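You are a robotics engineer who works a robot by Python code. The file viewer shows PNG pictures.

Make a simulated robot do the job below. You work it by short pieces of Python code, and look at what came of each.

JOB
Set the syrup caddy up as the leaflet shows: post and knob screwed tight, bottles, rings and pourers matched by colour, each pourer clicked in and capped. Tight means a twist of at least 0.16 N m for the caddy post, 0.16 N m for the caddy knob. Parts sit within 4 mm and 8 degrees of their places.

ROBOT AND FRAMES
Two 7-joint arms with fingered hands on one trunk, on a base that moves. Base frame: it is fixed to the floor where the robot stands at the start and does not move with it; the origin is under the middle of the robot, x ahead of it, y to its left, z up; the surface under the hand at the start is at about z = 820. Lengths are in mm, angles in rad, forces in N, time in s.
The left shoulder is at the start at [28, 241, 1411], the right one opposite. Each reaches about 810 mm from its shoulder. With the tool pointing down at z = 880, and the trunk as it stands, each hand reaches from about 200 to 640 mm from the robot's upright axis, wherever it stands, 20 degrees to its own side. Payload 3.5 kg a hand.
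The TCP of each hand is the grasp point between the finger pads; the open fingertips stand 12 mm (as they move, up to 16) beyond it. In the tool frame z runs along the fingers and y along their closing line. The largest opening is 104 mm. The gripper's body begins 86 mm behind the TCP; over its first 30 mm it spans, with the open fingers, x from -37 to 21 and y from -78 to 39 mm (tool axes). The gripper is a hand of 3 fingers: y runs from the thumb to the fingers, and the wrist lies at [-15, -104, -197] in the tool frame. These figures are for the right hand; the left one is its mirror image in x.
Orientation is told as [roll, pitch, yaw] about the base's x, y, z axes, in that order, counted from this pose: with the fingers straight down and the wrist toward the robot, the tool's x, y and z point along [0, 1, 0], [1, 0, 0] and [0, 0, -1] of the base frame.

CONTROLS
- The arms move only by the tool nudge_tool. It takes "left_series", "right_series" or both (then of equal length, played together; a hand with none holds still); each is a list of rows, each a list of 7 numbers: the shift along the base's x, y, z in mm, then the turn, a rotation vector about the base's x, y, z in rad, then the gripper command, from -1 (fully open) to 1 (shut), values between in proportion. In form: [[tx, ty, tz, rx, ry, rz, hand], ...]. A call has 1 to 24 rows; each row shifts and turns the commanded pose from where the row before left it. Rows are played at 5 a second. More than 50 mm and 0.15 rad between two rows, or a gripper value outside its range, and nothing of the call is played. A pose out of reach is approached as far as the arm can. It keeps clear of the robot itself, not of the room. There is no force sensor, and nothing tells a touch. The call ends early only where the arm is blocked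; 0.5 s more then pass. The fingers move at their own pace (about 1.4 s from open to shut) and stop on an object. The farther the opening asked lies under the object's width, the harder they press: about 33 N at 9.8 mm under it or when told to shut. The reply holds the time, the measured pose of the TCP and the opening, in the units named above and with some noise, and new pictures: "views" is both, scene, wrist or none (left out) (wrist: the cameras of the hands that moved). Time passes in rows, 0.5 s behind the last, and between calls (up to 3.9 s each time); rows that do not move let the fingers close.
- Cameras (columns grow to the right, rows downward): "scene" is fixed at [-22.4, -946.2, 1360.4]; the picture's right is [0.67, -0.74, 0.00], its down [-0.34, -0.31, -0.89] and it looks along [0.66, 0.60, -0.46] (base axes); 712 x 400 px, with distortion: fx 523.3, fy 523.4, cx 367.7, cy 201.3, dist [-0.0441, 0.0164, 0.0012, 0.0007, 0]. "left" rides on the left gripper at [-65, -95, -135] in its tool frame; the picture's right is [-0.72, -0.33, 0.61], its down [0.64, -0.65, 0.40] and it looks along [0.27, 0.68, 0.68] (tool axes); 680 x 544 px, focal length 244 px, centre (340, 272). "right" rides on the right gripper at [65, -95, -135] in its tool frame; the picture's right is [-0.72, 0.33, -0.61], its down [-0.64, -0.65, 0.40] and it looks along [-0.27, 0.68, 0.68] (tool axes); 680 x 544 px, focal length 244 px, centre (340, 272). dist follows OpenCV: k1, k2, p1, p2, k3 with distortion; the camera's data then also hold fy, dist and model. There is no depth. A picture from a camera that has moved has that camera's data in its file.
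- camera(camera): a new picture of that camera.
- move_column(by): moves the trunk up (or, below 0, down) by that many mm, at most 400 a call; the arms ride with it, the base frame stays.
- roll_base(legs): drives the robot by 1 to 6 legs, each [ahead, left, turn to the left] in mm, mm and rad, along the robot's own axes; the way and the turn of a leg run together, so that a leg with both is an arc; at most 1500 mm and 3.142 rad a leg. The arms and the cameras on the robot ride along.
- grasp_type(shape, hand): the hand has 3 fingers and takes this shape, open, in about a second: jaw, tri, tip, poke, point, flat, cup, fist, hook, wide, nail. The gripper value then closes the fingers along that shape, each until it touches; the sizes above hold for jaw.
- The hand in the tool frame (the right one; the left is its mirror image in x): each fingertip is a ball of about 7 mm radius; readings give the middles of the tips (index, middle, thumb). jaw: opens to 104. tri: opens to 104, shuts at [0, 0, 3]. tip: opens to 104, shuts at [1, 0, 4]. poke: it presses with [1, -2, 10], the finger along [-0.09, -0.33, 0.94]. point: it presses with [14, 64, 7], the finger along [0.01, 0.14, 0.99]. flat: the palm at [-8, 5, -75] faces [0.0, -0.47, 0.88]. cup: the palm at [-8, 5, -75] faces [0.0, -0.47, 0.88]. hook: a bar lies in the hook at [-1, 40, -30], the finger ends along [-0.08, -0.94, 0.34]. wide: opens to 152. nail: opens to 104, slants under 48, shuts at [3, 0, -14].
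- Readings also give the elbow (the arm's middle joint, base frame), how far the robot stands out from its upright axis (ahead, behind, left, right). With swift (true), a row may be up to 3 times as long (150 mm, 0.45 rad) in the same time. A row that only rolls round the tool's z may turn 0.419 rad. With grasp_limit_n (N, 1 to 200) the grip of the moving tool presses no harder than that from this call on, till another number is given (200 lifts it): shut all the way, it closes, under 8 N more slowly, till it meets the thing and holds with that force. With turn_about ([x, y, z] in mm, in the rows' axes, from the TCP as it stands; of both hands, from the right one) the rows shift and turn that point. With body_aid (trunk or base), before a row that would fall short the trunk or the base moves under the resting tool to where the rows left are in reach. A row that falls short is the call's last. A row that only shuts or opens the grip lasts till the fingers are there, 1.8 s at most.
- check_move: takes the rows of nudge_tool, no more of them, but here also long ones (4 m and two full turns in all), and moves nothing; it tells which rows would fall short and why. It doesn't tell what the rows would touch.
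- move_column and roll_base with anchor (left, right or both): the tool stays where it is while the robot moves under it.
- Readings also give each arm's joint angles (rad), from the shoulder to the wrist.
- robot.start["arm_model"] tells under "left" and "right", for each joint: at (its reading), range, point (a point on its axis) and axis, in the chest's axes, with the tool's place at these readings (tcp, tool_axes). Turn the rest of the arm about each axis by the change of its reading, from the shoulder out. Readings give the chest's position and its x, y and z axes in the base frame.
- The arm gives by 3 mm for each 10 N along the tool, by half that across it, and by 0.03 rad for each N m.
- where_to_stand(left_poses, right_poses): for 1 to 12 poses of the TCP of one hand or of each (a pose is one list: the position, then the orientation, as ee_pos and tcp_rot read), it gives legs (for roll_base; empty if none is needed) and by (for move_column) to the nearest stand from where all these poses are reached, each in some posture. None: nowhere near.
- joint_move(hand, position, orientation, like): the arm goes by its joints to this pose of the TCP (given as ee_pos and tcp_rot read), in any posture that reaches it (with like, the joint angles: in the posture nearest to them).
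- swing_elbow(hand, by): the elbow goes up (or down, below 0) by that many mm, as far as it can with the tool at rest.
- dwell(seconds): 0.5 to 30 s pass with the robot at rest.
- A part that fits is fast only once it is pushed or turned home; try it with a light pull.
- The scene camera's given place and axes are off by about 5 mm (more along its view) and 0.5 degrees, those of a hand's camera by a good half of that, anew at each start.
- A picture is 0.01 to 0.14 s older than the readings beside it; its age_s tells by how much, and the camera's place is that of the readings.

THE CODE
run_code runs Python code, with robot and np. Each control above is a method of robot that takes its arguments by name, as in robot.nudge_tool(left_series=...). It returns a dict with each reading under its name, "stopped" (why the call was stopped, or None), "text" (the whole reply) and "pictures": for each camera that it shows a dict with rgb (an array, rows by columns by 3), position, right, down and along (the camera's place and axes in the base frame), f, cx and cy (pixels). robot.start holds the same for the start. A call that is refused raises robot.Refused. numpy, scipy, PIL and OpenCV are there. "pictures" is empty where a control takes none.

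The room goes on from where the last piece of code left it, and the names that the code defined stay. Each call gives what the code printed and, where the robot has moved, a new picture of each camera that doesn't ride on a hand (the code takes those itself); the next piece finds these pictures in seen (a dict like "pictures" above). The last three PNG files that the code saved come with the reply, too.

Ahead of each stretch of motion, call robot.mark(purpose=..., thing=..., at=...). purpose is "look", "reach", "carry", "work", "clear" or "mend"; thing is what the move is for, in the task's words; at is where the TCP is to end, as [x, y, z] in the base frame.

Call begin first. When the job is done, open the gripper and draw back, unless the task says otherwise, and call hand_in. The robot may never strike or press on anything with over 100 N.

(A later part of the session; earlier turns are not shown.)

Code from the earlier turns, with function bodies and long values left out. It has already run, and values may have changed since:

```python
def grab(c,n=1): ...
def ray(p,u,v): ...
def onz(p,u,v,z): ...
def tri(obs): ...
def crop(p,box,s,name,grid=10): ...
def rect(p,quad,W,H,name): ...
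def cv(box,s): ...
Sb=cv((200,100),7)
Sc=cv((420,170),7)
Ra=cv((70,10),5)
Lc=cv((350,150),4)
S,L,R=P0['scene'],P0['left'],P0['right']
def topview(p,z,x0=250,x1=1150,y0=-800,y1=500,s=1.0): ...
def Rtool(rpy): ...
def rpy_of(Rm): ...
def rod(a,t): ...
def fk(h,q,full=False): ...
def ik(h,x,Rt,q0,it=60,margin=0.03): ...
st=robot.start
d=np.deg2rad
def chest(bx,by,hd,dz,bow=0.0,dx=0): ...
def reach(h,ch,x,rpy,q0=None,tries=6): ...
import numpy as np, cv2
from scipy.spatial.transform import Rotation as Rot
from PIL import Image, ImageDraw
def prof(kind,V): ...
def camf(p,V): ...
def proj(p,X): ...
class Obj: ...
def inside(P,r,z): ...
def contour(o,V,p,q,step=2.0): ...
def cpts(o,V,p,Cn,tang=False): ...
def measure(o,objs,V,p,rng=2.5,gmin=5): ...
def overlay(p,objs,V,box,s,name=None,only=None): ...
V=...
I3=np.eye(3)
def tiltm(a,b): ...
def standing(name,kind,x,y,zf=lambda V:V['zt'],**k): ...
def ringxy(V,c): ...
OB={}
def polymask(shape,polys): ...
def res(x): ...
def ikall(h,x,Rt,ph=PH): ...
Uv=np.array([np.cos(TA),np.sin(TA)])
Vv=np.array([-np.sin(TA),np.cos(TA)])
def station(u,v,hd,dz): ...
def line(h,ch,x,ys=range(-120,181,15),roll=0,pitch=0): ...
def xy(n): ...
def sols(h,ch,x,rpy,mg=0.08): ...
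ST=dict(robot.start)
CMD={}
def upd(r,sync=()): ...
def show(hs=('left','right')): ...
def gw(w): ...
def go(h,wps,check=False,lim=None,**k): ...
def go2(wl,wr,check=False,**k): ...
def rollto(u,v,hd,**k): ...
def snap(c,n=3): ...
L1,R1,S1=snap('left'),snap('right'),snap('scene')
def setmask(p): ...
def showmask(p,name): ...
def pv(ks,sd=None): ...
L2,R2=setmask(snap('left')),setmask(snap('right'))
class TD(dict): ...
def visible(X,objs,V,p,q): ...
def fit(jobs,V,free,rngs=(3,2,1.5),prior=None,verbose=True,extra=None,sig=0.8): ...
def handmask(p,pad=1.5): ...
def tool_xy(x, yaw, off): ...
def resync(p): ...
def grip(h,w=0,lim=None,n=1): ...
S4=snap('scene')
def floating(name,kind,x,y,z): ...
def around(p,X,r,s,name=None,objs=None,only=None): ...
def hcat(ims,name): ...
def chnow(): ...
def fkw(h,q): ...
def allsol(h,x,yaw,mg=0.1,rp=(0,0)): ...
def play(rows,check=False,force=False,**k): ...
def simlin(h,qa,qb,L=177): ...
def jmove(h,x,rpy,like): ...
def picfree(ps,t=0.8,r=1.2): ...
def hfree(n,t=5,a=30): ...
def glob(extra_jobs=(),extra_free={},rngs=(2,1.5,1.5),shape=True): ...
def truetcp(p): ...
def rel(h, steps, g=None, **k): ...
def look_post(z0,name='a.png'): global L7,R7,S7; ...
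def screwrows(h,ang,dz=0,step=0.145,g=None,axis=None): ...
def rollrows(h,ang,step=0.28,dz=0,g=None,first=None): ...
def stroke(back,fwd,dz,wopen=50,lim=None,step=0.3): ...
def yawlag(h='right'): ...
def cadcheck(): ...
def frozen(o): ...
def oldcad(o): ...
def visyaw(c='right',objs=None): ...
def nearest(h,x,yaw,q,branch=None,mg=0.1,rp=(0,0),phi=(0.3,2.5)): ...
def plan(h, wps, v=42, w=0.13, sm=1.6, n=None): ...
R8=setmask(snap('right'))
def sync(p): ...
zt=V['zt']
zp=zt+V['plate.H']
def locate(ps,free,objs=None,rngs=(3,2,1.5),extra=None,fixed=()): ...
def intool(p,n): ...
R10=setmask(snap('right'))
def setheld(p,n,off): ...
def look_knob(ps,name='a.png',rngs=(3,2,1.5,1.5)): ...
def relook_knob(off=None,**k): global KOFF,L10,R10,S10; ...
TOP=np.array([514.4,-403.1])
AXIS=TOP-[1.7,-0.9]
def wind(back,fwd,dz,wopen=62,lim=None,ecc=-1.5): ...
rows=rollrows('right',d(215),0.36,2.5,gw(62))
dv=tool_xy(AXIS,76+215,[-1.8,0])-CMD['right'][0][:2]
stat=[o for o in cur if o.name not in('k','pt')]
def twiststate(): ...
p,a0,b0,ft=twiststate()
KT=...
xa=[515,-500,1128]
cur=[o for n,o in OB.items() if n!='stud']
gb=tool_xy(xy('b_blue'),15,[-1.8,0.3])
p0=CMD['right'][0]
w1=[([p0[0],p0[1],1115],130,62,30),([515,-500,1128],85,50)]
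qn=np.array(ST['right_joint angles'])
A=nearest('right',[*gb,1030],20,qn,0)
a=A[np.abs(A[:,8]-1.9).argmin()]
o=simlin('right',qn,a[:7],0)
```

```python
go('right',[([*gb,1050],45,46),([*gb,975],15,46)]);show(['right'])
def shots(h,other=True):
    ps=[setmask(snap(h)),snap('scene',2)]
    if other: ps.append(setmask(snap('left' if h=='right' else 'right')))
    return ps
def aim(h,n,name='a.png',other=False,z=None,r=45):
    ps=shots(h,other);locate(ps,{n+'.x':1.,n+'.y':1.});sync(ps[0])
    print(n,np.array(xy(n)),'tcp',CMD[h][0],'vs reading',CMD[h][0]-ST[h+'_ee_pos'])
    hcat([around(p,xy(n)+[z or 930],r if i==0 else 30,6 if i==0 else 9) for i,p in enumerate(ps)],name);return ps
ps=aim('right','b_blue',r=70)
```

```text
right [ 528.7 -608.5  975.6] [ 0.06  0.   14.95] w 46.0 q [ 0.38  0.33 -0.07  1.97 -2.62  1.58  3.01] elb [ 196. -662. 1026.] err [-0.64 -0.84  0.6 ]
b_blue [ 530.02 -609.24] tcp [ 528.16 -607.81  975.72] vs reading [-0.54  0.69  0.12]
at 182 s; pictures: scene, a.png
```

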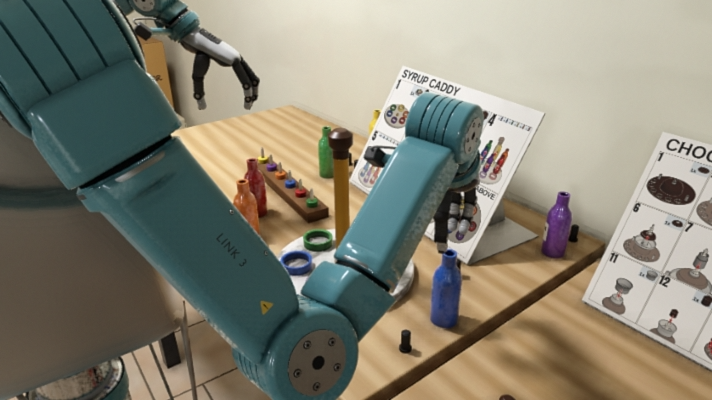

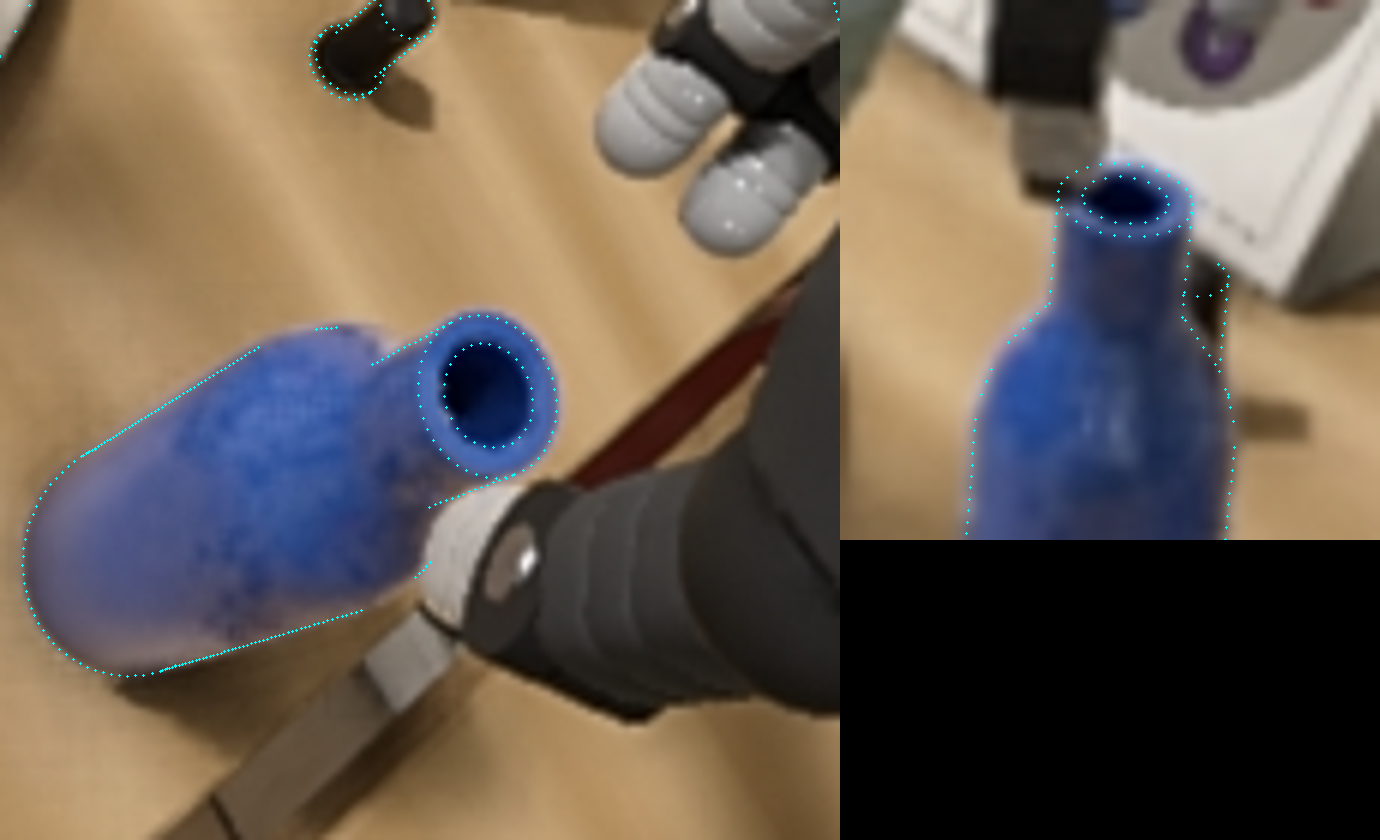

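```python
qn=np.array(ST['right_joint angles'])
for yb in (15,0,30):
  A=nearest('right',[*gb,990],yb,qn,0)
  for ph in (0.6,1.2,1.8,2.1):
    a=A[np.abs(A[:,8]-ph).argmin()];o=simlin('right',qn,a[:7],0);dev=np.linalg.norm(o[:,:3]-np.linspace(o[0,:3],o[-1,:3],21),axis=1).max()
    print(yb,a[:9],'mid',o[10,[0,1,2,6]].round(),'min z',o[:,2].min().round(),'dev',dev.round())
rb=ringxy(V,'blue')
for yy in (15,35,55):
    print(yy,go('right',[([*gb,936],15,46),([*gb,1000],15),([400,-560,1000],yy),([360,-400,1000],yy),([*rb,990],yy),([*rb,957],yy)],check=True,v=50).split('\n')[0])
for x,yaw in [([500,-560,1000],45),([500,-560,1000],30),([480,-600,990],30),([530,-608,990],35),([450,-560,1000],50)]:
    A=allsol('right',x,yaw,0.05);A=A[(A[:,1]<1.57)&(A[:,8]>0)];k=np.abs(A[:,5]).argmin();print(x,yaw,A[k,:9])
```

```text
15 [ 0.46  0.56 -0.27  1.98  0.68 -1.48  0.09  0.52  0.63] mid [ 620. -575. 1280.   88.] min z 975.0 dev 313.0
15 [ 0.77  0.95 -0.82  1.98  0.87 -1.14  0.44  0.53  1.19] mid [ 589. -470. 1257.   78.] min z 975.0 dev 313.0
15 [ 1.7   1.03 -2.    1.98  0.94 -0.71  0.85  0.53  1.82] mid [ 495. -322. 1205.   58.] min z 975.0 dev 363.0
15 [ 2.02  0.9  -2.43  1.98  0.87 -0.52  1.11  0.14  2.09] mid [ 440. -282. 1167.   47.] min z 975.0 dev 384.0
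0 [ 0.46  0.54 -0.32  2.04  0.48 -1.55  0.37  0.46  0.63] mid [ 614. -560. 1284.   89.] min z 975.0 dev 317.0
0 [ 0.8   0.92 -0.88  2.04  0.68 -1.28  0.79  0.48  1.19] mid [ 586. -458. 1265.   79.] min z 975.0 dev 325.0
0 [ 1.7   0.99 -2.    2.04  0.77 -0.91  1.25  0.48  1.82] mid [ 496. -312. 1219.   60.] min z 975.0 dev 380.0
0 [ 2.01  0.86 -2.4   2.04  0.74 -0.74  1.49  0.16  2.09] mid [ 443. -268. 1186.   50.] min z 975.0 dev 405.0
30 [ 0.49  0.57 -0.24  1.89  0.88 -1.47 -0.21  0.54  0.63] mid [ 631. -593. 1276.   88.] min z 975.0 dev 311.0
30 [ 0.79  0.95 -0.81  1.89  1.11 -1.08  0.06  0.62  1.19] mid [ 599. -482. 1254.   79.] min z 975.0 dev 307.0
30 [ 1.7   1.05 -1.99  1.89  1.28 -0.59  0.31  0.58  1.82] mid [ 500. -331. 1207.   60.] min z 975.0 dev 358.0
30 [ 2.02  0.92 -2.43  1.89  1.31 -0.36  0.45  0.14  2.09] mid [ 439. -289. 1173.   51.] min z 975.0 dev 382.0
15 right hand would fall short: row 7, 8, 9, 10, 11, 12 (row 7: joint 4, 7 at its end (1 is at the shoulder); short by 47.0 mm and 0.0 rad; another posture of the arm reaches the last pose; with body_aid the robot looks for a place from which the rows are in reach)
35 right hand would fall short: row 8, 9 (row 8: joint 4, 7 at its end (1 is at the shoulder); short by 43.0 mm and 0.0 rad; another posture of the arm reaches the last pose; with body_aid the robot looks for a place from which the rows are in reach)
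55 every row is in reach
[500, -560, 1000] 45 [ 2.1   0.84 -2.5   1.98  1.57 -0.28  0.11  0.06  2.16]
[500, -560, 1000] 30 [ 2.11  0.83 -2.51  2.08  0.91 -0.4   0.98  0.05  2.16]
[480, -600, 990] 30 [ 2.05  1.05 -2.45  2.1   1.04 -0.44  0.67  0.12  2.02]
[530, -608, 990] 35 [ 2.06  0.87 -2.51  1.85  1.59 -0.28  0.15  0.06  2.16]
[450, -560, 1000] 50 [ 2.07  1.02 -2.44  2.14  1.46 -0.39  0.06  0.13  2.02]
at 182 s; pictures: scene
```

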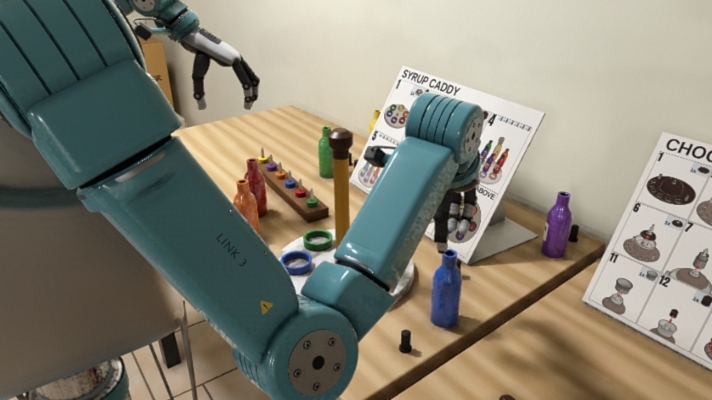

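```python
def handspheres(h,w=40):
    sx=1 if h=='right' else -1;Sx=[]
    def cap(a,b,ra,rb,n=8):
        for u in np.linspace(0,1,n): Sx.append([*(np.array(a)*(1-u)+np.array(b)*u),ra*(1-u)+rb*u])
    t=w/2+7
    cap([0,-t,3],[0,-t-3,-20],7.5,9,4);cap([0,-t-3,-20],[-2,-0.55*t-19,-45],9,11,4);cap([-2,-0.55*t-19,-45],[-4,-36,-80],12,15,4)
    for x,xb in ((6,11),(-11,-17)):
        cap([x,t,3],[x,t+4,-20],7.5,9,4);cap([x,t+4,-20],[x*1.1,0.6*t+26,-45],9,10,4);cap([x*1.1,0.6*t+26,-45],[xb,26,-88],10,12,5)
    for x in (-20,4): cap([x,22,-95],[x,-35,-112],16,17,6)
    ax=np.array([0,0.6,0.8]);W=np.array([-15,-104,-197.])
    cap(W+ax*78,W+ax*40,36,42,4);cap(W+[-14,0,0],W+[14,0,0],52,52,3)
    cap([65,-95,-135],[72,-105,-148],20,20,2);cap([65,-100,-145],[10,-80,-140],9,9,6)
    Sx=np.array(Sx);Sx[:,0]*=sx;return Sx
def drawhand(p,h,x,Rt,w,box,s):
    im=crop(p,box,s,None,0);dr=ImageDraw.Draw(im);q=camf(p,V)
    for c in handspheres(h,w):
        X=x+Rt@c[:3];z=(X-q['position'])@q['along']
        if z<30: continue
        u,v=proj(q,X)[0];r=c[3]*q['f']/z*s;U,W=(u-box[0]+.5)*s,(v-box[1]+.5)*s;dr.ellipse([U-r,W-r,U+r,W+r],outline=(255,255,0))
    return im
s1=S1['st'];s4=S4['st']
hcat([drawhand(S1,'right',np.array(s1['right_ee_pos']),Rtool(s1['right_tcp_rot']),104,(360,0,630,320),3),drawhand(S,'right',np.array(st['right_ee_pos']),Rtool(st['right_tcp_rot']),104,(100,0,340,200),3)],'a.png')
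drawhand(S4,'right',np.array(s4['right_ee_pos']),Rtool(s4['right_tcp_rot']),20,(300,80,500,290),4).save('b.png')
```

```text
at 182 s; pictures: a.png, b.png
```

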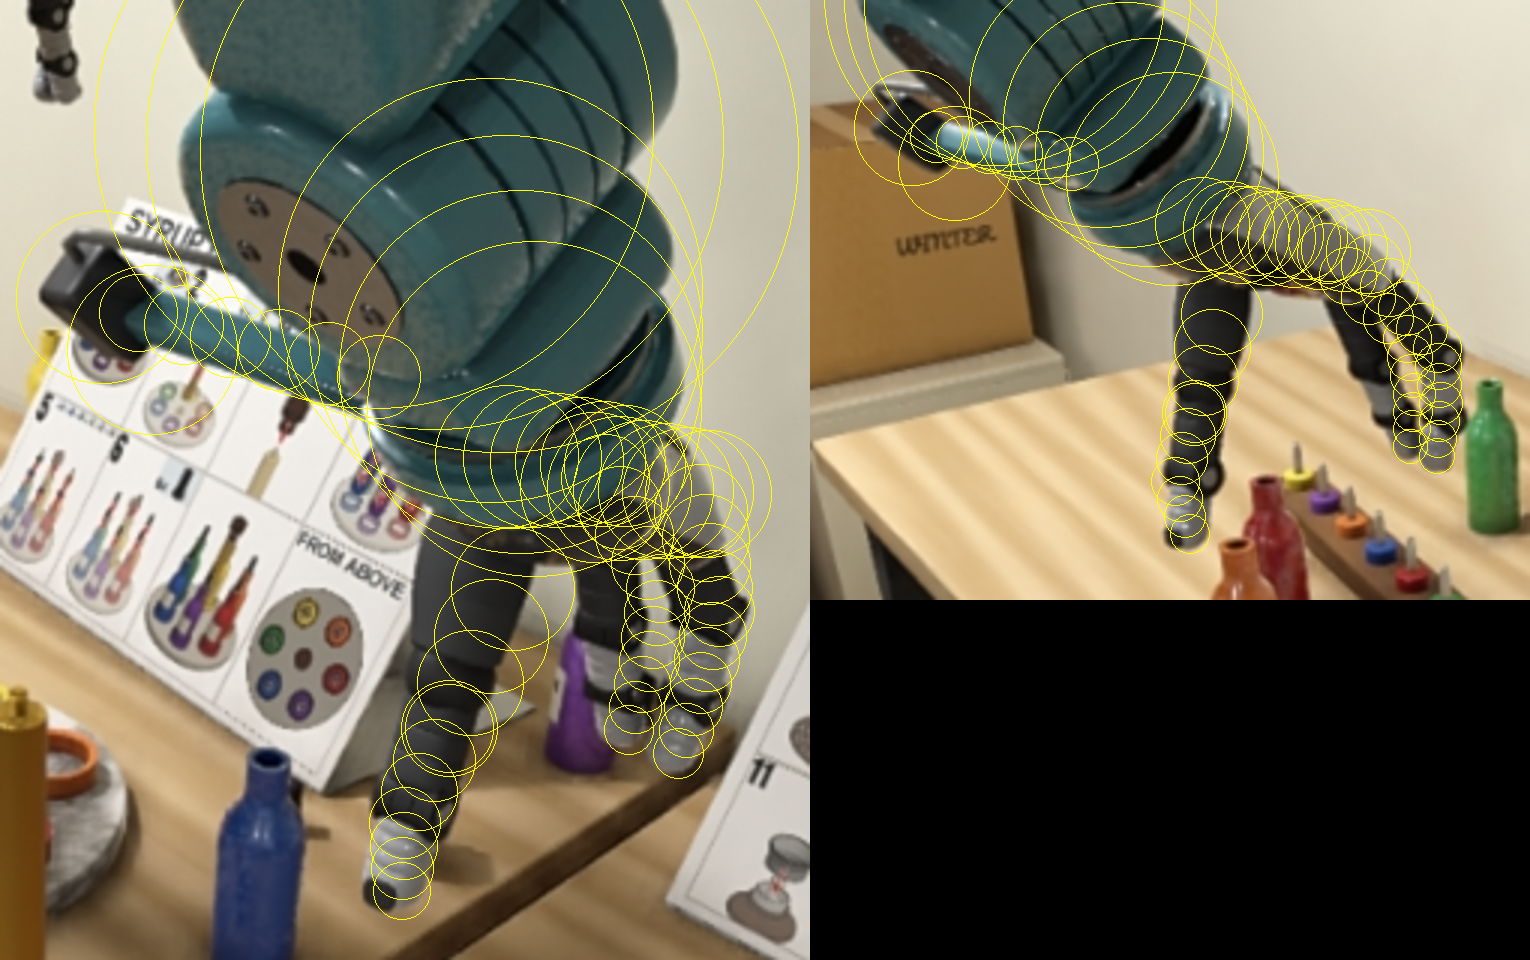

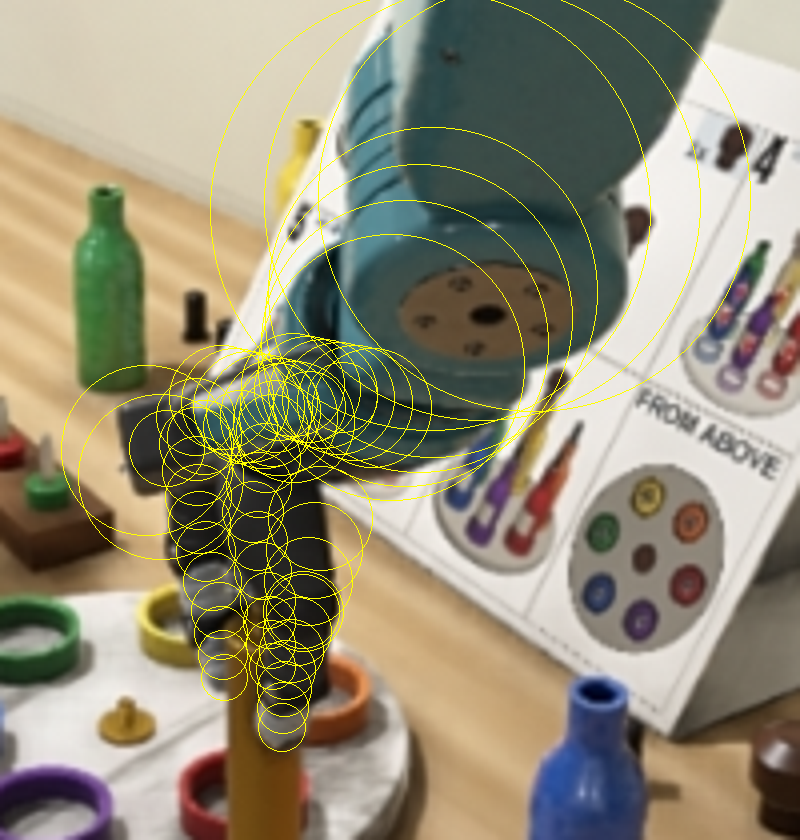

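```python
def cq(p): 
    q=camf(p,V);return q
def tri2(obs): return tri([(cq(p),u+(0.5 if p['cam']!='scene' else 0),v+(0.5 if p['cam']!='scene' else 0)) for p,u,v in obs])
def onz2(p,u,v,z): return onz(cq(p),u+(0.5 if p['cam']!='scene' else 0),v+(0.5 if p['cam']!='scene' else 0),z)
uvz=lambda X:np.array([X[:2]@Uv,X[:2]@Vv,X[2]])
PTS={'s_bl':[(S,*Sb(1046,567)),(R,*Ra(826,590)),(L,*Lc(347,339)),(L2,320.5,312)],
's_tl':[(S,402.5,65.5),(R,329,29.5),(L,371,127)],
's_tr':[(S,544.5,112),(R,438.5,186),(L1,403,155.5),(R1,291.5,21),(L2,291,78.5)],
's_br':[(L1,486,275),(R1,189.5,151),(R8,227,287.5),(L2,401.5,159)],
'c_tl':[(L1,462,66.5),(R1,369.5,99),(R8,625,173),(S,662,131.5)],
'c_bl':[(L1,545,195),(R1,280,204.5),(S,582,300)],
'tab_br':[(S,*Sc(1292,515)),(R1,294,157),(R2,461,454)]}
for k,o in PTS.items():
    X,e=tri2(o);PTS[k]=X;print(k,X,uvz(X),np.round(e,1))
for p,uv in [(L,(325,250)),(L,(390,197)),(R,(205,22)),(R,(240,63)),(S,(330,119)),(S,(360,134)),(S,(510,203)),(S,(590,238)),(R8,(345,187)),(R8,(362,207)),(L,(281,492)),(L,(679,378)),(R2,(146,408))]:
    print(uvz(onz2(p,*uv,zt)))
hcat([crop(L,(240,180,420,410),4,None),crop(R8,(310,150,440,280),5,None)],'a.png')
```

```text
s_bl [ 789.77 -152.24  828.66] [803.6  -33.83 828.66] [0.9 1.6 1.1 2.1]
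s_tl [ 934.91 -190.28 1087.01] [ 952.77  -50.   1087.01] [0.7 0.1 0.7]
s_tr [ 825.86 -594.19 1086.4 ] [ 904.61 -465.6  1086.4 ] [1.2 0.9 0.3 0.3 0.3]
s_br [ 683.03 -555.15  825.19] [ 757.59 -448.09  825.19] [0.6 1.5 1.5 0.9]
c_tl [ 866.37 -776.37 1086.24] [ 971.61 -639.78 1086.24] [0.7 0.9 0.1 0.6]
c_bl [ 719.55 -755.14  825.47] [ 823.26 -640.49  825.47] [0.6 0.5 0.3]
tab_br [ 931.25 -714.68  819.44] [1026.66 -569.18  819.44] [2.  2.8 1.5]
[1033.34  308.31  821.16]
[1044.2    15.06  821.16]
[1030.34  307.14  821.16]
[1032.73  170.83  821.16]
[1049.44  389.13  821.16]
[1037.43  217.74  821.16]
[1021.66 -344.65  821.16]
[1023.28 -540.52  821.16]
[1031.56 -463.93  821.16]
[1028.33 -508.05  821.16]
[397.14 608.22 821.16]
[ 394.29 -169.97  821.16]
[ 396.6  -569.68  821.16]
at 182 s; pictures: a.png
```

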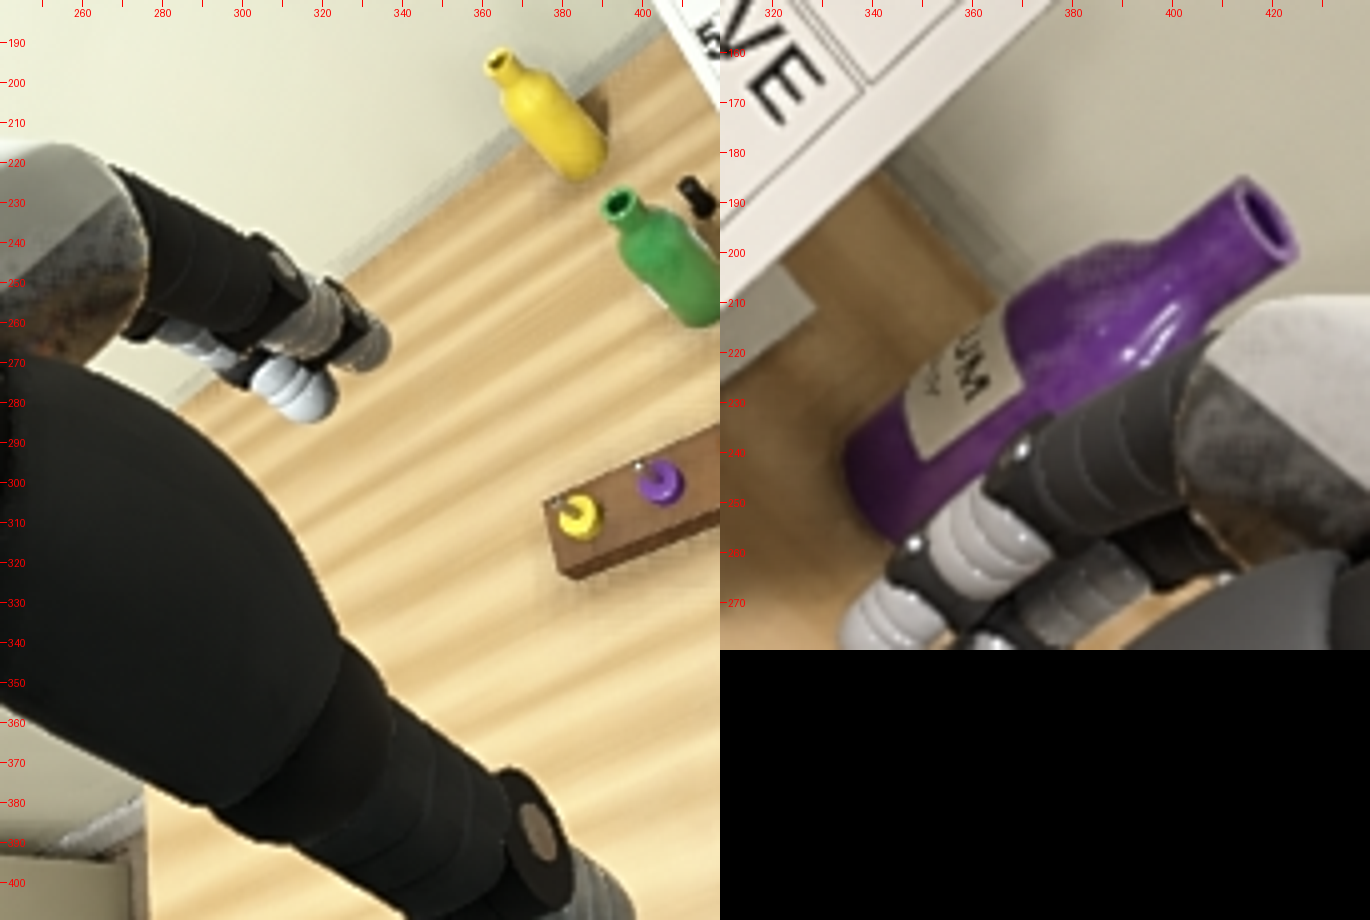

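```python
print(uvz(onz2(L,265,391.5,0)),uvz(onz2(L,264,385,80)))
LEAF3=np.array([PTS['s_bl'],PTS['s_tl'],PTS['s_tr'],PTS['s_br']])
def uv2(u,v,z): return np.r_[u*Uv+v*Vv,z]
QUADS={'leaflet':LEAF3,'choc':np.array([PTS['c_bl'],PTS['c_tl'],uv2(971,-1060,1086),uv2(823,-1060,825)]),
 'leafbase':np.array([PTS['s_bl'],uv2(985,-55,825),uv2(938,-468,825),PTS['s_br']]),
 'board':np.array([[587,-224,846],[635,-238,846],[725,80,846],[677,94,846.]])}
WALL=1030.
def segd(P,a,b):
    t=np.clip(((P-a)@(b-a))/((b-a)@(b-a)),0,1);return np.linalg.norm(P-a-t[:,None]*(b-a),axis=1)
def quadd(P,Q):
    a,e1,e2=Q[0],Q[1]-Q[0],Q[3]-Q[0];s=np.clip((P-a)@e1/(e1@e1),0,1);t=np.clip((P-a)@e2/(e2@e2),0,1)
    return np.linalg.norm(P-a-s[:,None]*e1-t[:,None]*e2,axis=1)
def objd(P,o):
    O_,A_=o.pose(V,None);Y=(P-O_)@A_;rz=np.c_[np.hypot(Y[:,0],Y[:,1]),Y[:,2]];Pf=o.prof(V)
    dd=np.min([segd(rz,Pf[i,:2],Pf[i+1,:2]) for i in range(len(Pf)-1) if np.any(Pf[i,:2]!=Pf[i+1,:2])],0)
    return np.where(inside(Pf,rz[:,0],rz[:,1]),-dd,dd)
HELD={'bottle':lambda z:[[0,0,z-h_,21.6] for h_ in (8,21,40,60,80)],'pourer':lambda z:[[0,0,z+12,7],[0,0,z-4,12.5]],'cap':lambda z:[[0,0,z-6,9.5]]}
def clear(h,poses,skip=(),held=None,top=3,quiet=False):
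    out={}
    for x,Rt,w in poses:
        Sx=handspheres(h,w)
        if held: Sx=np.r_[Sx,HELD[held[0]](held[1])]
        P=x+Sx[:,:3]@Rt.T;r=Sx[:,3];ds={}
        for o in cur:
            if o.name in skip: continue
            if np.linalg.norm(o.pose(V,None)[0][:2]-x[:2])<320: ds[o.name]=objd(P,o)-r
        for n,Q in QUADS.items():
            if n not in skip: ds[n]=quadd(P,Q)-r
        ds['wall']=WALL-P[:,:2]@Uv-r
        if 'table' not in skip: ds['table']=P[:,2]-r-zt
        for n,dd in ds.items():
            k=dd.argmin()
            if n not in out or dd[k]<out[n][0]: out[n]=(round(float(dd[k]),1),x.round().tolist(),Sx[k,:3].round().tolist())
    res=sorted(out.items(),key=lambda t:t[1][0])
    if not quiet: print('clear:',[(n,v_[0],v_[1]) for n,v_ in res[:top]])
    return res
def rowposes(h,rows,w0=None):
    p,Rm=CMD[h];o=[]
    for a in rows:
        for f in (0.5,0.5):
            p=p+np.array(a[:3])*f;Rm=Rot.from_rotvec(np.array(a[3:6])*f).as_matrix()@Rm;o.append((p,Rm,max((1-a[6])*52,w0 or 0)))
    return o
for c,h,ys in [('blue','right',(15,35,55,65)),('purple','right',(-30,-15,0,20,70)),('orange','right',(45,60,75,90)),('red','left',(0,15,30)),('red','right',(0,15,30)),('green','left',(-50,-30,-15)),('yellow','left',(-90,-75,-60))]:
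    print(c,h,[(y,[(n,v_[0]) for n,v_ in clear(h,[(np.r_[ringxy(V,c),z],Rtool([0,0,d(y)]),40) for z in (955,985,1010)],skip=('plate','b_orange','b_red','b_blue'),quiet=True)[:1]]) for y in ys])
```

```text
[1055.53 1709.05    0.  ] [1068.56 1618.21   80.  ]
blue right [(15, [('knob', 17.8)]), (35, [('knob', 23.6)]), (55, [('knob', 26.0)]), (65, [('knob', 18.1)])]
purple right [(-30, [('knob', 26.5)]), (-15, [('knob', 20.3)]), (0, [('knob', 14.6)]), (20, [('knob', 14.1)]), (70, [('knob', 17.1)])]
orange right [(45, [('knob', 41.9)]), (60, [('knob', 39.7)]), (75, [('knob', 32.9)]), (90, [('knob', 26.5)])]
red left [(0, [('knob', 24.9)]), (15, [('knob', 20.1)]), (30, [('knob', 17.1)])]
red right [(0, [('knob', 39.7)]), (15, [('knob', 32.9)]), (30, [('knob', 26.5)])]
green left [(-50, [('knob', 26.6)]), (-30, [('knob', 35.2)]), (-15, [('knob', 41.8)])]
yellow left [(-90, [('knob', 35.2)]), (-75, [('knob', 41.8)]), (-60, [('knob', 40.8)])]
at 182 s; pictures: none, as the robot has not moved
```

```python
WALL=1045.
OFFB=[-1.8,0.2]
def gochk(h,wp,skip=(),held=None,w0=None,minc=6,**k):
    rows=plan(h,wp,**k);res=clear(h,rowposes(h,rows,w0),skip,held)
    if res[0][1][0]<minc: raise RuntimeError('too close '+str(res[0]))
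    return play({h:rows})
def pick_bottle(h,c,yaw,lim=15):
    sx=1 if h=='right' else -1;n='b_'+c
    g=tool_xy(xy(n),yaw,[OFFB[0]*sx,OFFB[1]])
    gochk(h,[([*g,958],yaw,44,16),([*g,zt+114],yaw,40,14)],skip=(n,))
    grip(h,0,lim);print(ST[h+'_grip_width'],ST[h+'_fingertips'])
def lift_obj(n,kind):
    global cur,HO
    O_=OB[n].pose(V,None)[0];HO=floating('h',kind,*O_)
    cur=[o for k,o in OB.items() if k not in('stud',n)]+[HO]
pick_bottle('right','blue',15);lift_obj('b_blue','bottle')
rb=ringxy(V,'blue');g=tool_xy(rb,55,OFFB);p0=CMD['right'][0]
robot.mark(purpose='carry',thing='blue bottle',at=[float(g[0]),float(g[1]),float(zp+114)])
wp=[([p0[0],p0[1],975],18,0,25),([470,-560,1003],35,0),([412,-460,1003],55,0),([412,-385,1003],55,0),([*g,998],55,0,25),([*g,zp+15+7+114],55,0,10)]
gochk('right',wp,skip=('h','table'),held=('bottle',114),w0=20,minc=4);show(['right']);print(ST['right_fingertips'])
```

```text
clear: [('c4', 91.7, [529.0, -608.0, 935.0]), ('table', 103.5, [529.0, -608.0, 935.0]), ('plate', 107.7, [529.0, -608.0, 935.0])]
14.7 [[5.5, 11.9, 3.6], [-11.5, 14.0, 3.7], [0.2, -16.2, 2.8]]
clear: [('r_blue', 4.5, [450.0, -349.0, 978.0]), ('plate', 8.4, [450.0, -349.0, 978.0]), ('r_purple', 18.7, [414.0, -435.0, 1003.0])]
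right [ 450.  -349.7  976.5] [-0.11  0.11 54.89] w 13.5 q [ 0.44  0.11 -0.65  2.07 -2.59  1.64  2.95] elb [ 218. -583. 1019.] err [-0.07 -0.26 -1.24]
[[7.8, 12.0, 3.2], [-11.5, 14.0, 3.7], [0.4, -15.8, 2.5]]
at 188 s; pictures: scene
```

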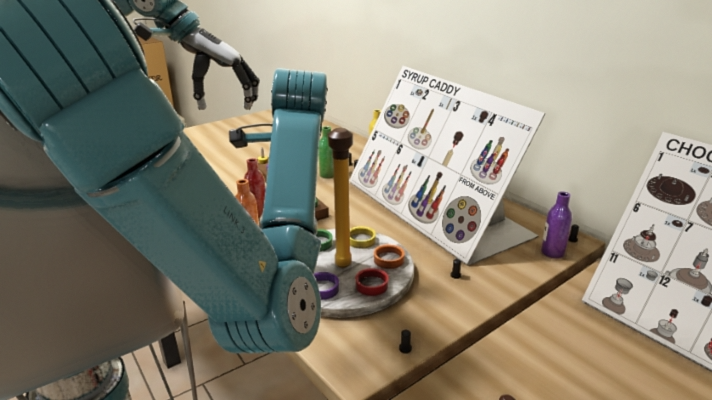

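```python
def look_held(h,off,target,cams=None,name='a.png',zc=10,r=45,rngs=(4,3,2,1.5),tsig=20,tfree={}):
    o='left' if h=='right' else 'right'
    ps=[setmask(snap(c)) if c!='scene' else snap(c,2) for c in (cams or [h,o,'scene'])]
    locate(ps,{},objs=[o_ for o_ in cur if o_.name!='h'],rngs=(3,2))
    setheld(ps[0],'h',off)
    if ps[0]['cam']==h and off is not None: pass
    sd=locate(ps,{**hfree('h',1.5,tsig),**tfree},rngs=rngs)
    tg=np.array(target(),float);dv=np.array([V['h.x'],V['h.y'],V['h.z']])-tg
    print('held-target',dv,'sd',np.array([sd['h.x'],sd['h.y'],sd['h.z']]),'tilt %.0f %.0f'%(V['h.a'],V['h.b']),'in tool',intool(ps[0],'h'),'tcp-cmd',truetcp(ps[0])[0]-CMD[h][0])
    hcat([around(p,tg+[0,0,zc],r,max(1,600//(2*r))) for p in ps],name);return dv,ps
dv,ps=look_held('right',[*OFFB,114],lambda:[*ringxy(V,'blue'),zp],cams=['right','left'],zc=60,r=75)
```

```text
held-target [-4.94 -0.04 20.33] sd [0.19 0.18 0.31] tilt -3 55 in tool [  2.38  -2.2  114.22] tcp-cmd [ 0.02 -0.22 -1.45]
at 188 s; pictures: a.png
```

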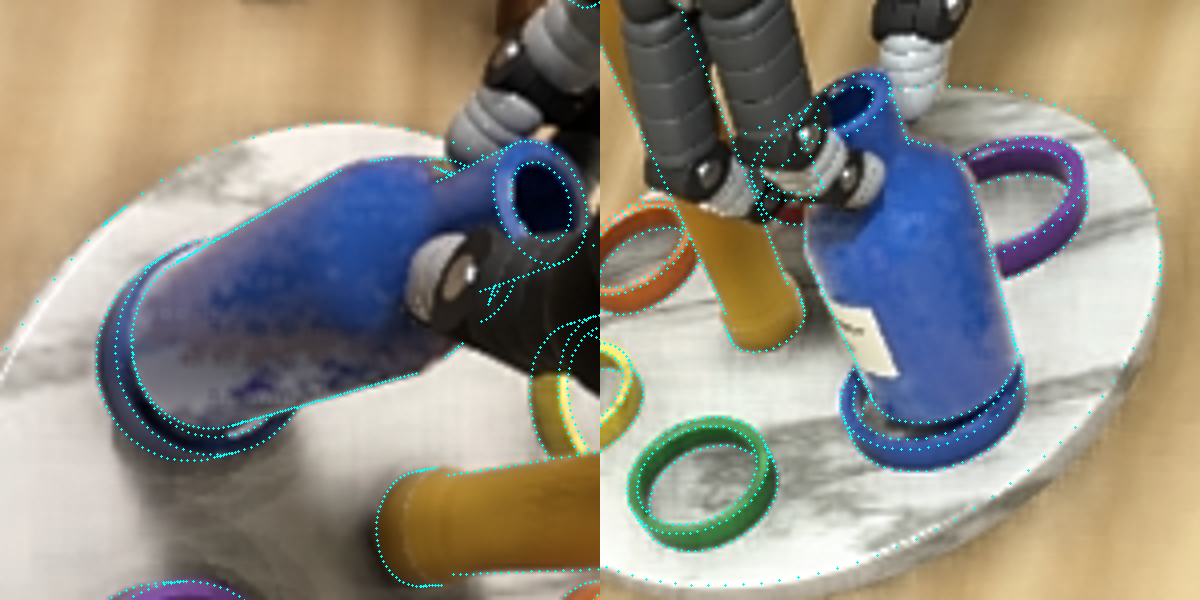

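```python
def correct(h,dv,dz,n=2,gain=1.0):
    # rotate so the held part stands upright and shift its origin onto the target's axis
    rv=-np.array([V['h.a'],V['h.b'],0])*1e-3*gain;X=np.array([V['h.x'],V['h.y'],V['h.z']]);arm=X-truetcp(ps[0])[0]
    moved=Rot.from_rotvec(rv).apply(arm)-arm;sh=-np.r_[dv[:2],0]-moved+[0,0,dz]
    return [tuple(np.r_[sh,rv]/n)]*n
rel('right',correct('right',dv,-2)+[(0,0,0)])
dv,ps=look_held('right',intool(ps[0],'h'),lambda:[*ringxy(V,'blue'),zp],cams=['right','left'],zc=60,r=75,tsig=50)
```

```text
held-target [-0.17  0.56 18.66] sd [0.21 0.19 0.29] tilt 21 -20 in tool [  3.13  -2.06 113.92] tcp-cmd [ 0.31 -0.76 -1.4 ]
at 189 s; pictures: scene, a.png
```

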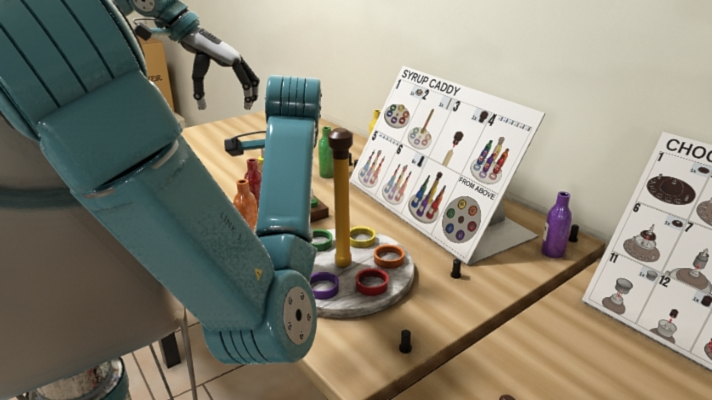

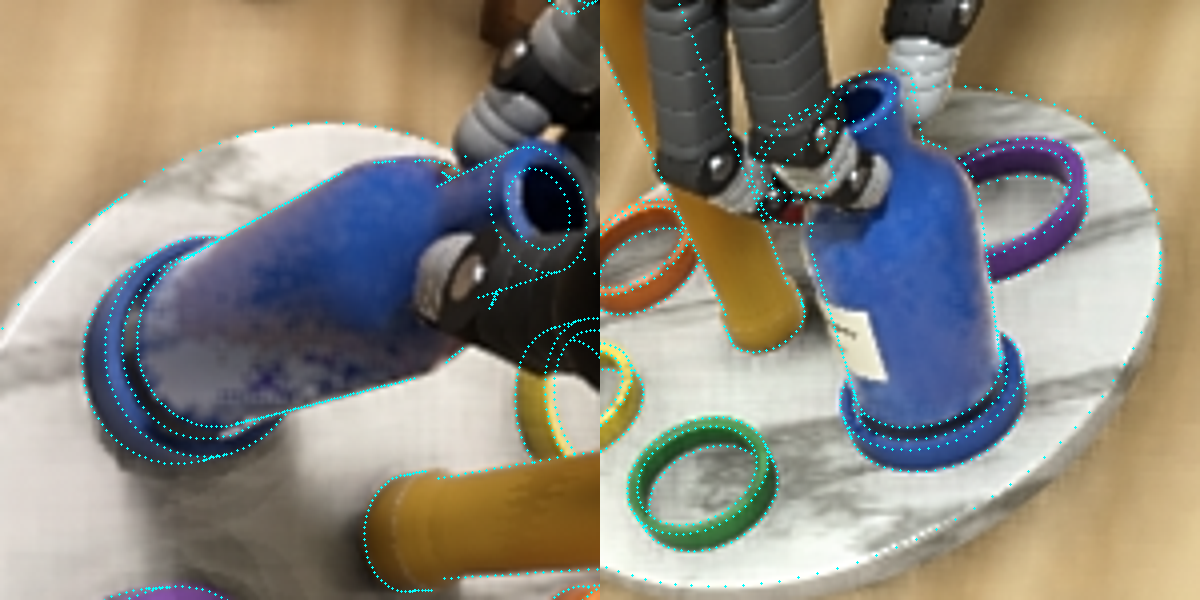

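```python
V.update({'h.a':0.,'h.b':0.});sd=locate(ps,hfree('h',1.5,30),rngs=(3,2,1.5))
dv=np.array([V['h.x'],V['h.y'],V['h.z']])-[*ringxy(V,'blue'),zp];print(dv,V['h.a'],V['h.b'])
assert np.hypot(*dv[:2])<1.5
def inhand(p):
    x,Rt=truetcp(p);return Rt.T@(np.array([V['h.x'],V['h.y'],V['h.z']])-x),Rt.T@tiltm(V['h.a'],V['h.b'])[:,2]
def setheld(p,n,off):
    x,Rt=truetcp(p)
    if isinstance(off,tuple): off,ax=off
    else: ax=np.array([0,0,-1.])
    X=x+Rt@np.array(off);zz=Rt@ax
    V.update({n+'.x':X[0],n+'.y':X[1],n+'.z':X[2],n+'.a':-zz[1]*1000,n+'.b':zz[0]*1000})
IH=inhand(ps[0]);dz=dv[2]+0.3
rel('right',[(-dv[0],-dv[1],-0.14*dz),(0,0,-0.2*dz),(0,0,-0.26*dz),(0,0,-0.25*dz),(0,0,-0.15*dz)])
dv,ps=look_held('right',IH,lambda:[*ringxy(V,'blue'),zp],cams=['right','left'],zc=50,r=75)
```

```text
[-0.89  0.26 18.93] 11.7343529926931 7.569961368789833
held-target [-1.12  0.02 -0.09] sd [0.3  0.22 0.38] tilt -1 16 in tool [  3.99  -4.   112.83] tcp-cmd [ 0.37  0.11 -1.9 ]
at 190 s; pictures: scene, a.png
```

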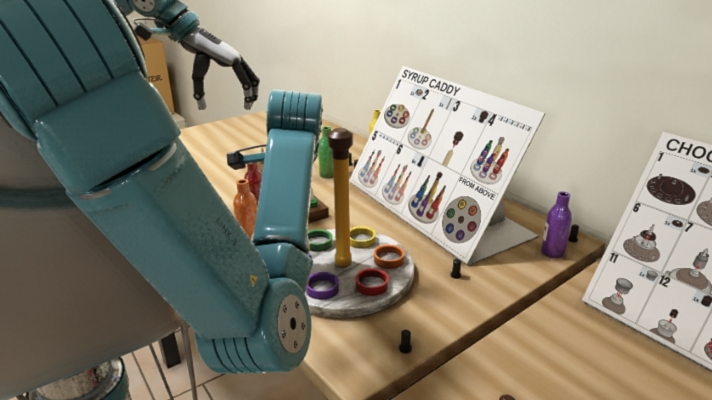

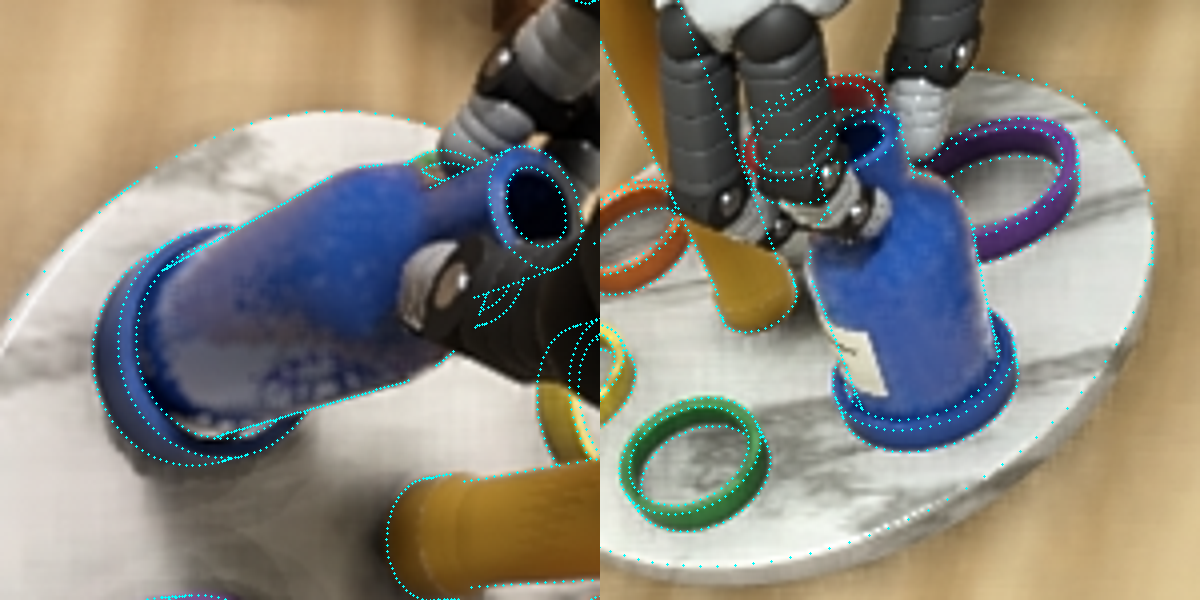

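```python
def put_down(n,x,y,zf):
    global cur
    # new name for the placed part, so that old pictures keep the old place
    m=n+'_s';OB.pop(n);OB[m]=standing(m,'bottle',x,y,zf=zf);cur=[o for k,o in OB.items() if k!='stud']
ZP=lambda V:V['zt']+V['plate.H']
robot.mark(purpose='clear',thing='blue bottle',at=[445,-340,1000])
grip('right',40)
put_down('b_blue',*ringxy(V,'blue'),ZP)
for yaw in (70,80,90,100):
    A=allsol('right',xy('b_orange')+[935],yaw,0.05);A=A[(A[:,1]<1.57)&(A[:,12]==1)&(A[:,6]>0)];print(yaw,A[:,8].min().round(2),A[:,8].max().round(2),A[A[:,7].argmax(),:12].round(2))
for yaw in (-40,-30,-20,-10,0):
    A=allsol('left',xy('b_green')+[935],yaw,0.05);print(yaw,len(A),A[:,3].max() if len(A) else None)
p0=CMD['right'][0];go_=tool_xy(xy('b_orange'),90,OFFB);gg=tool_xy(xy('b_green'),-20,[1.8,0.2])
wr=[([p0[0],p0[1],992],57,40,22),([430,-300,1005],72,42),([*go_,1000],90,46),([*go_,975],90,46,20)]
wl=[([620,-60,1070],-32,55),([*gg,1020],-20,46),([*gg,975],-20,46,20)]
n=max(len(plan('left',wl)),len(plan('right',wr)));rl,rr=plan('left',wl,n=n),plan('right',wr,n=n)
clear('left',rowposes('left',rl));clear('right',rowposes('right',rr));print(n,play({'left':rl,'right':rr},check=True))
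```

```text
70 0.14 0.56 [   0.61   -0.23   -0.9     1.47   -2.62    1.36    2.81    0.17    0.35  199.22 -148.55 -226.17]
80 0.14 2.51 [   0.79   -0.15   -1.06    1.39   -2.33    1.26    2.75    0.25    0.63  238.79 -169.61 -197.06]
90 0.21 2.44 [   1.09   -0.08   -1.4     1.3    -1.88    1.02    2.67    0.32    1.12  286.66 -186.87 -133.2 ]
100 0.28 2.44 [   1.22   -0.12   -1.55    1.19   -1.57    0.96    2.42    0.28    1.33  298.54 -176.63 -100.3 ]
-40 128 0.47418400104732417
-30 129 0.7114071554150949
-20 104 0.8437359640754929
-10 117 0.925153163127125
0 126 0.9680315501064971
clear: [('b_green', 24.7, [786.0, -83.0, 975.0]), ('leaflet', 79.5, [786.0, -83.0, 975.0]), ('b_red', 116.7, [528.0, -98.0, 1073.0])]
clear: [('b_blue_s', 8.9, [450.0, -350.0, 959.0]), ('b_orange', 24.7, [469.0, -182.0, 975.0]), ('knob', 30.0, [450.0, -350.0, 974.0])]
12 every row is in reach
left fingertips at the last pose, as now bent (base frame): [[820.0, -104.0, 972.0], [826.0, -88.0, 972.0], [742.0, -69.0, 973.0]]
right fingertips at the last pose, as now bent (base frame): [[464.0, -156.0, 970.0], [481.0, -155.0, 970.0], [470.0, -210.0, 971.0]]
at 192 s; pictures: scene
```

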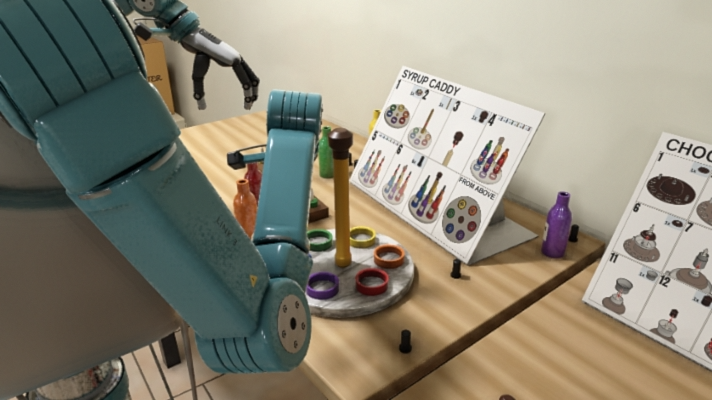

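```python
def armclear(h,poses,phis=(0.3,0.8,1.4,2.0),skip=('h',),ch=None):
    c,Cm=ch or chnow();out={}
    for x,Rt,w in poses:
        r=ikall(h,Cm.T@(x-c),Cm.T@Rt,ph=np.array(phis))
        if r is None: continue
        Wp=c+Cm@r[1];Sh=c+Cm@[20,240.5*(1 if h=='left' else -1),0]
        for i,ph in enumerate(phis):
            E=c+Cm@r[0][i,9:12];P=np.r_[np.linspace(Wp,E,10),np.linspace(E,Sh,5)[1:]];rad=np.r_[np.full(8,50),60,68,np.full(4,58)]
            ds={o.name:(objd(P,o)-rad).min() for o in cur if o.name not in skip and not o.name.startswith('r_')}
            for n,Q in QUADS.items(): ds[n]=(quadd(P,Q)-rad).min()
            n=min(ds,key=ds.get)
            if ph not in out or ds[n]<out[ph][1]: out[ph]=(n,round(float(ds[n])))
    return out
def swivel(h):
    c,Cm=chnow();A=ikall(h,Cm.T@(np.array(ST[h+'_ee_pos'])-c),Cm.T@Rtool(ST[h+'_tcp_rot']))[0]
    return round(float(A[np.linalg.norm(c+A[:,9:12]@Cm.T-ST[h+'_elbow'],axis=1).argmin(),8]),2)
print(swivel('left'),swivel('right'),armclear('right',rowposes('right',rr)[::3]+[(np.r_[go_,935],Rtool([0,0,d(90)]),40)]),armclear('left',rowposes('left',rl)[::3]))
robot.mark(purpose='reach',thing='orange bottle',at=[float(go_[0]),float(go_[1]),935])
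play({'left':rl,'right':rr});show();print(swivel('left'),swivel('right'))
ps=aim('right','b_orange',r=70);pl=aim('left','b_green',name='b.png',r=70)
overlay(pl[0],cur,V,(0,0,680,544),2,'c.png')
```

```text
1.4 0.35 {0.3: ('knob', 44), 0.8: ('knob', 31), 1.4: ('knob', 33), 2.0: ('knob', 50)} {0.3: ('b_red', 164), 0.8: ('b_red', 192), 1.4: ('b_green', 200), 2.0: ('b_green', 200)}
left [782.5 -84.8 974.5] [ -0.11  -0.06 -20.17] w 46.4 q [ 1.1   0.58 -0.83  0.98  0.97 -0.99 -0.  ] elb [ 418.   38. 1170.] err [-3.04 -2.02 -0.5 ]
right [ 469.5 -182.7  974.1] [-0.17  0.17 90.13] w 45.0 q [ 0.99 -0.13 -1.16  1.37 -2.05  1.25  2.67] elb [ 343. -522. 1117.] err [ 0.27 -1.13 -0.9 ]
0.98 0.84
b_orange [ 470.96 -181.62] tcp [ 470.16 -181.9   972.9 ] vs reading [ 0.66  0.8  -1.2 ]
b_green [786.68 -81.36] tcp [784.48 -83.32 974.64] vs reading [1.98 1.48 0.14]
at 195 s; pictures: scene, a.png, b.png, c.png
```

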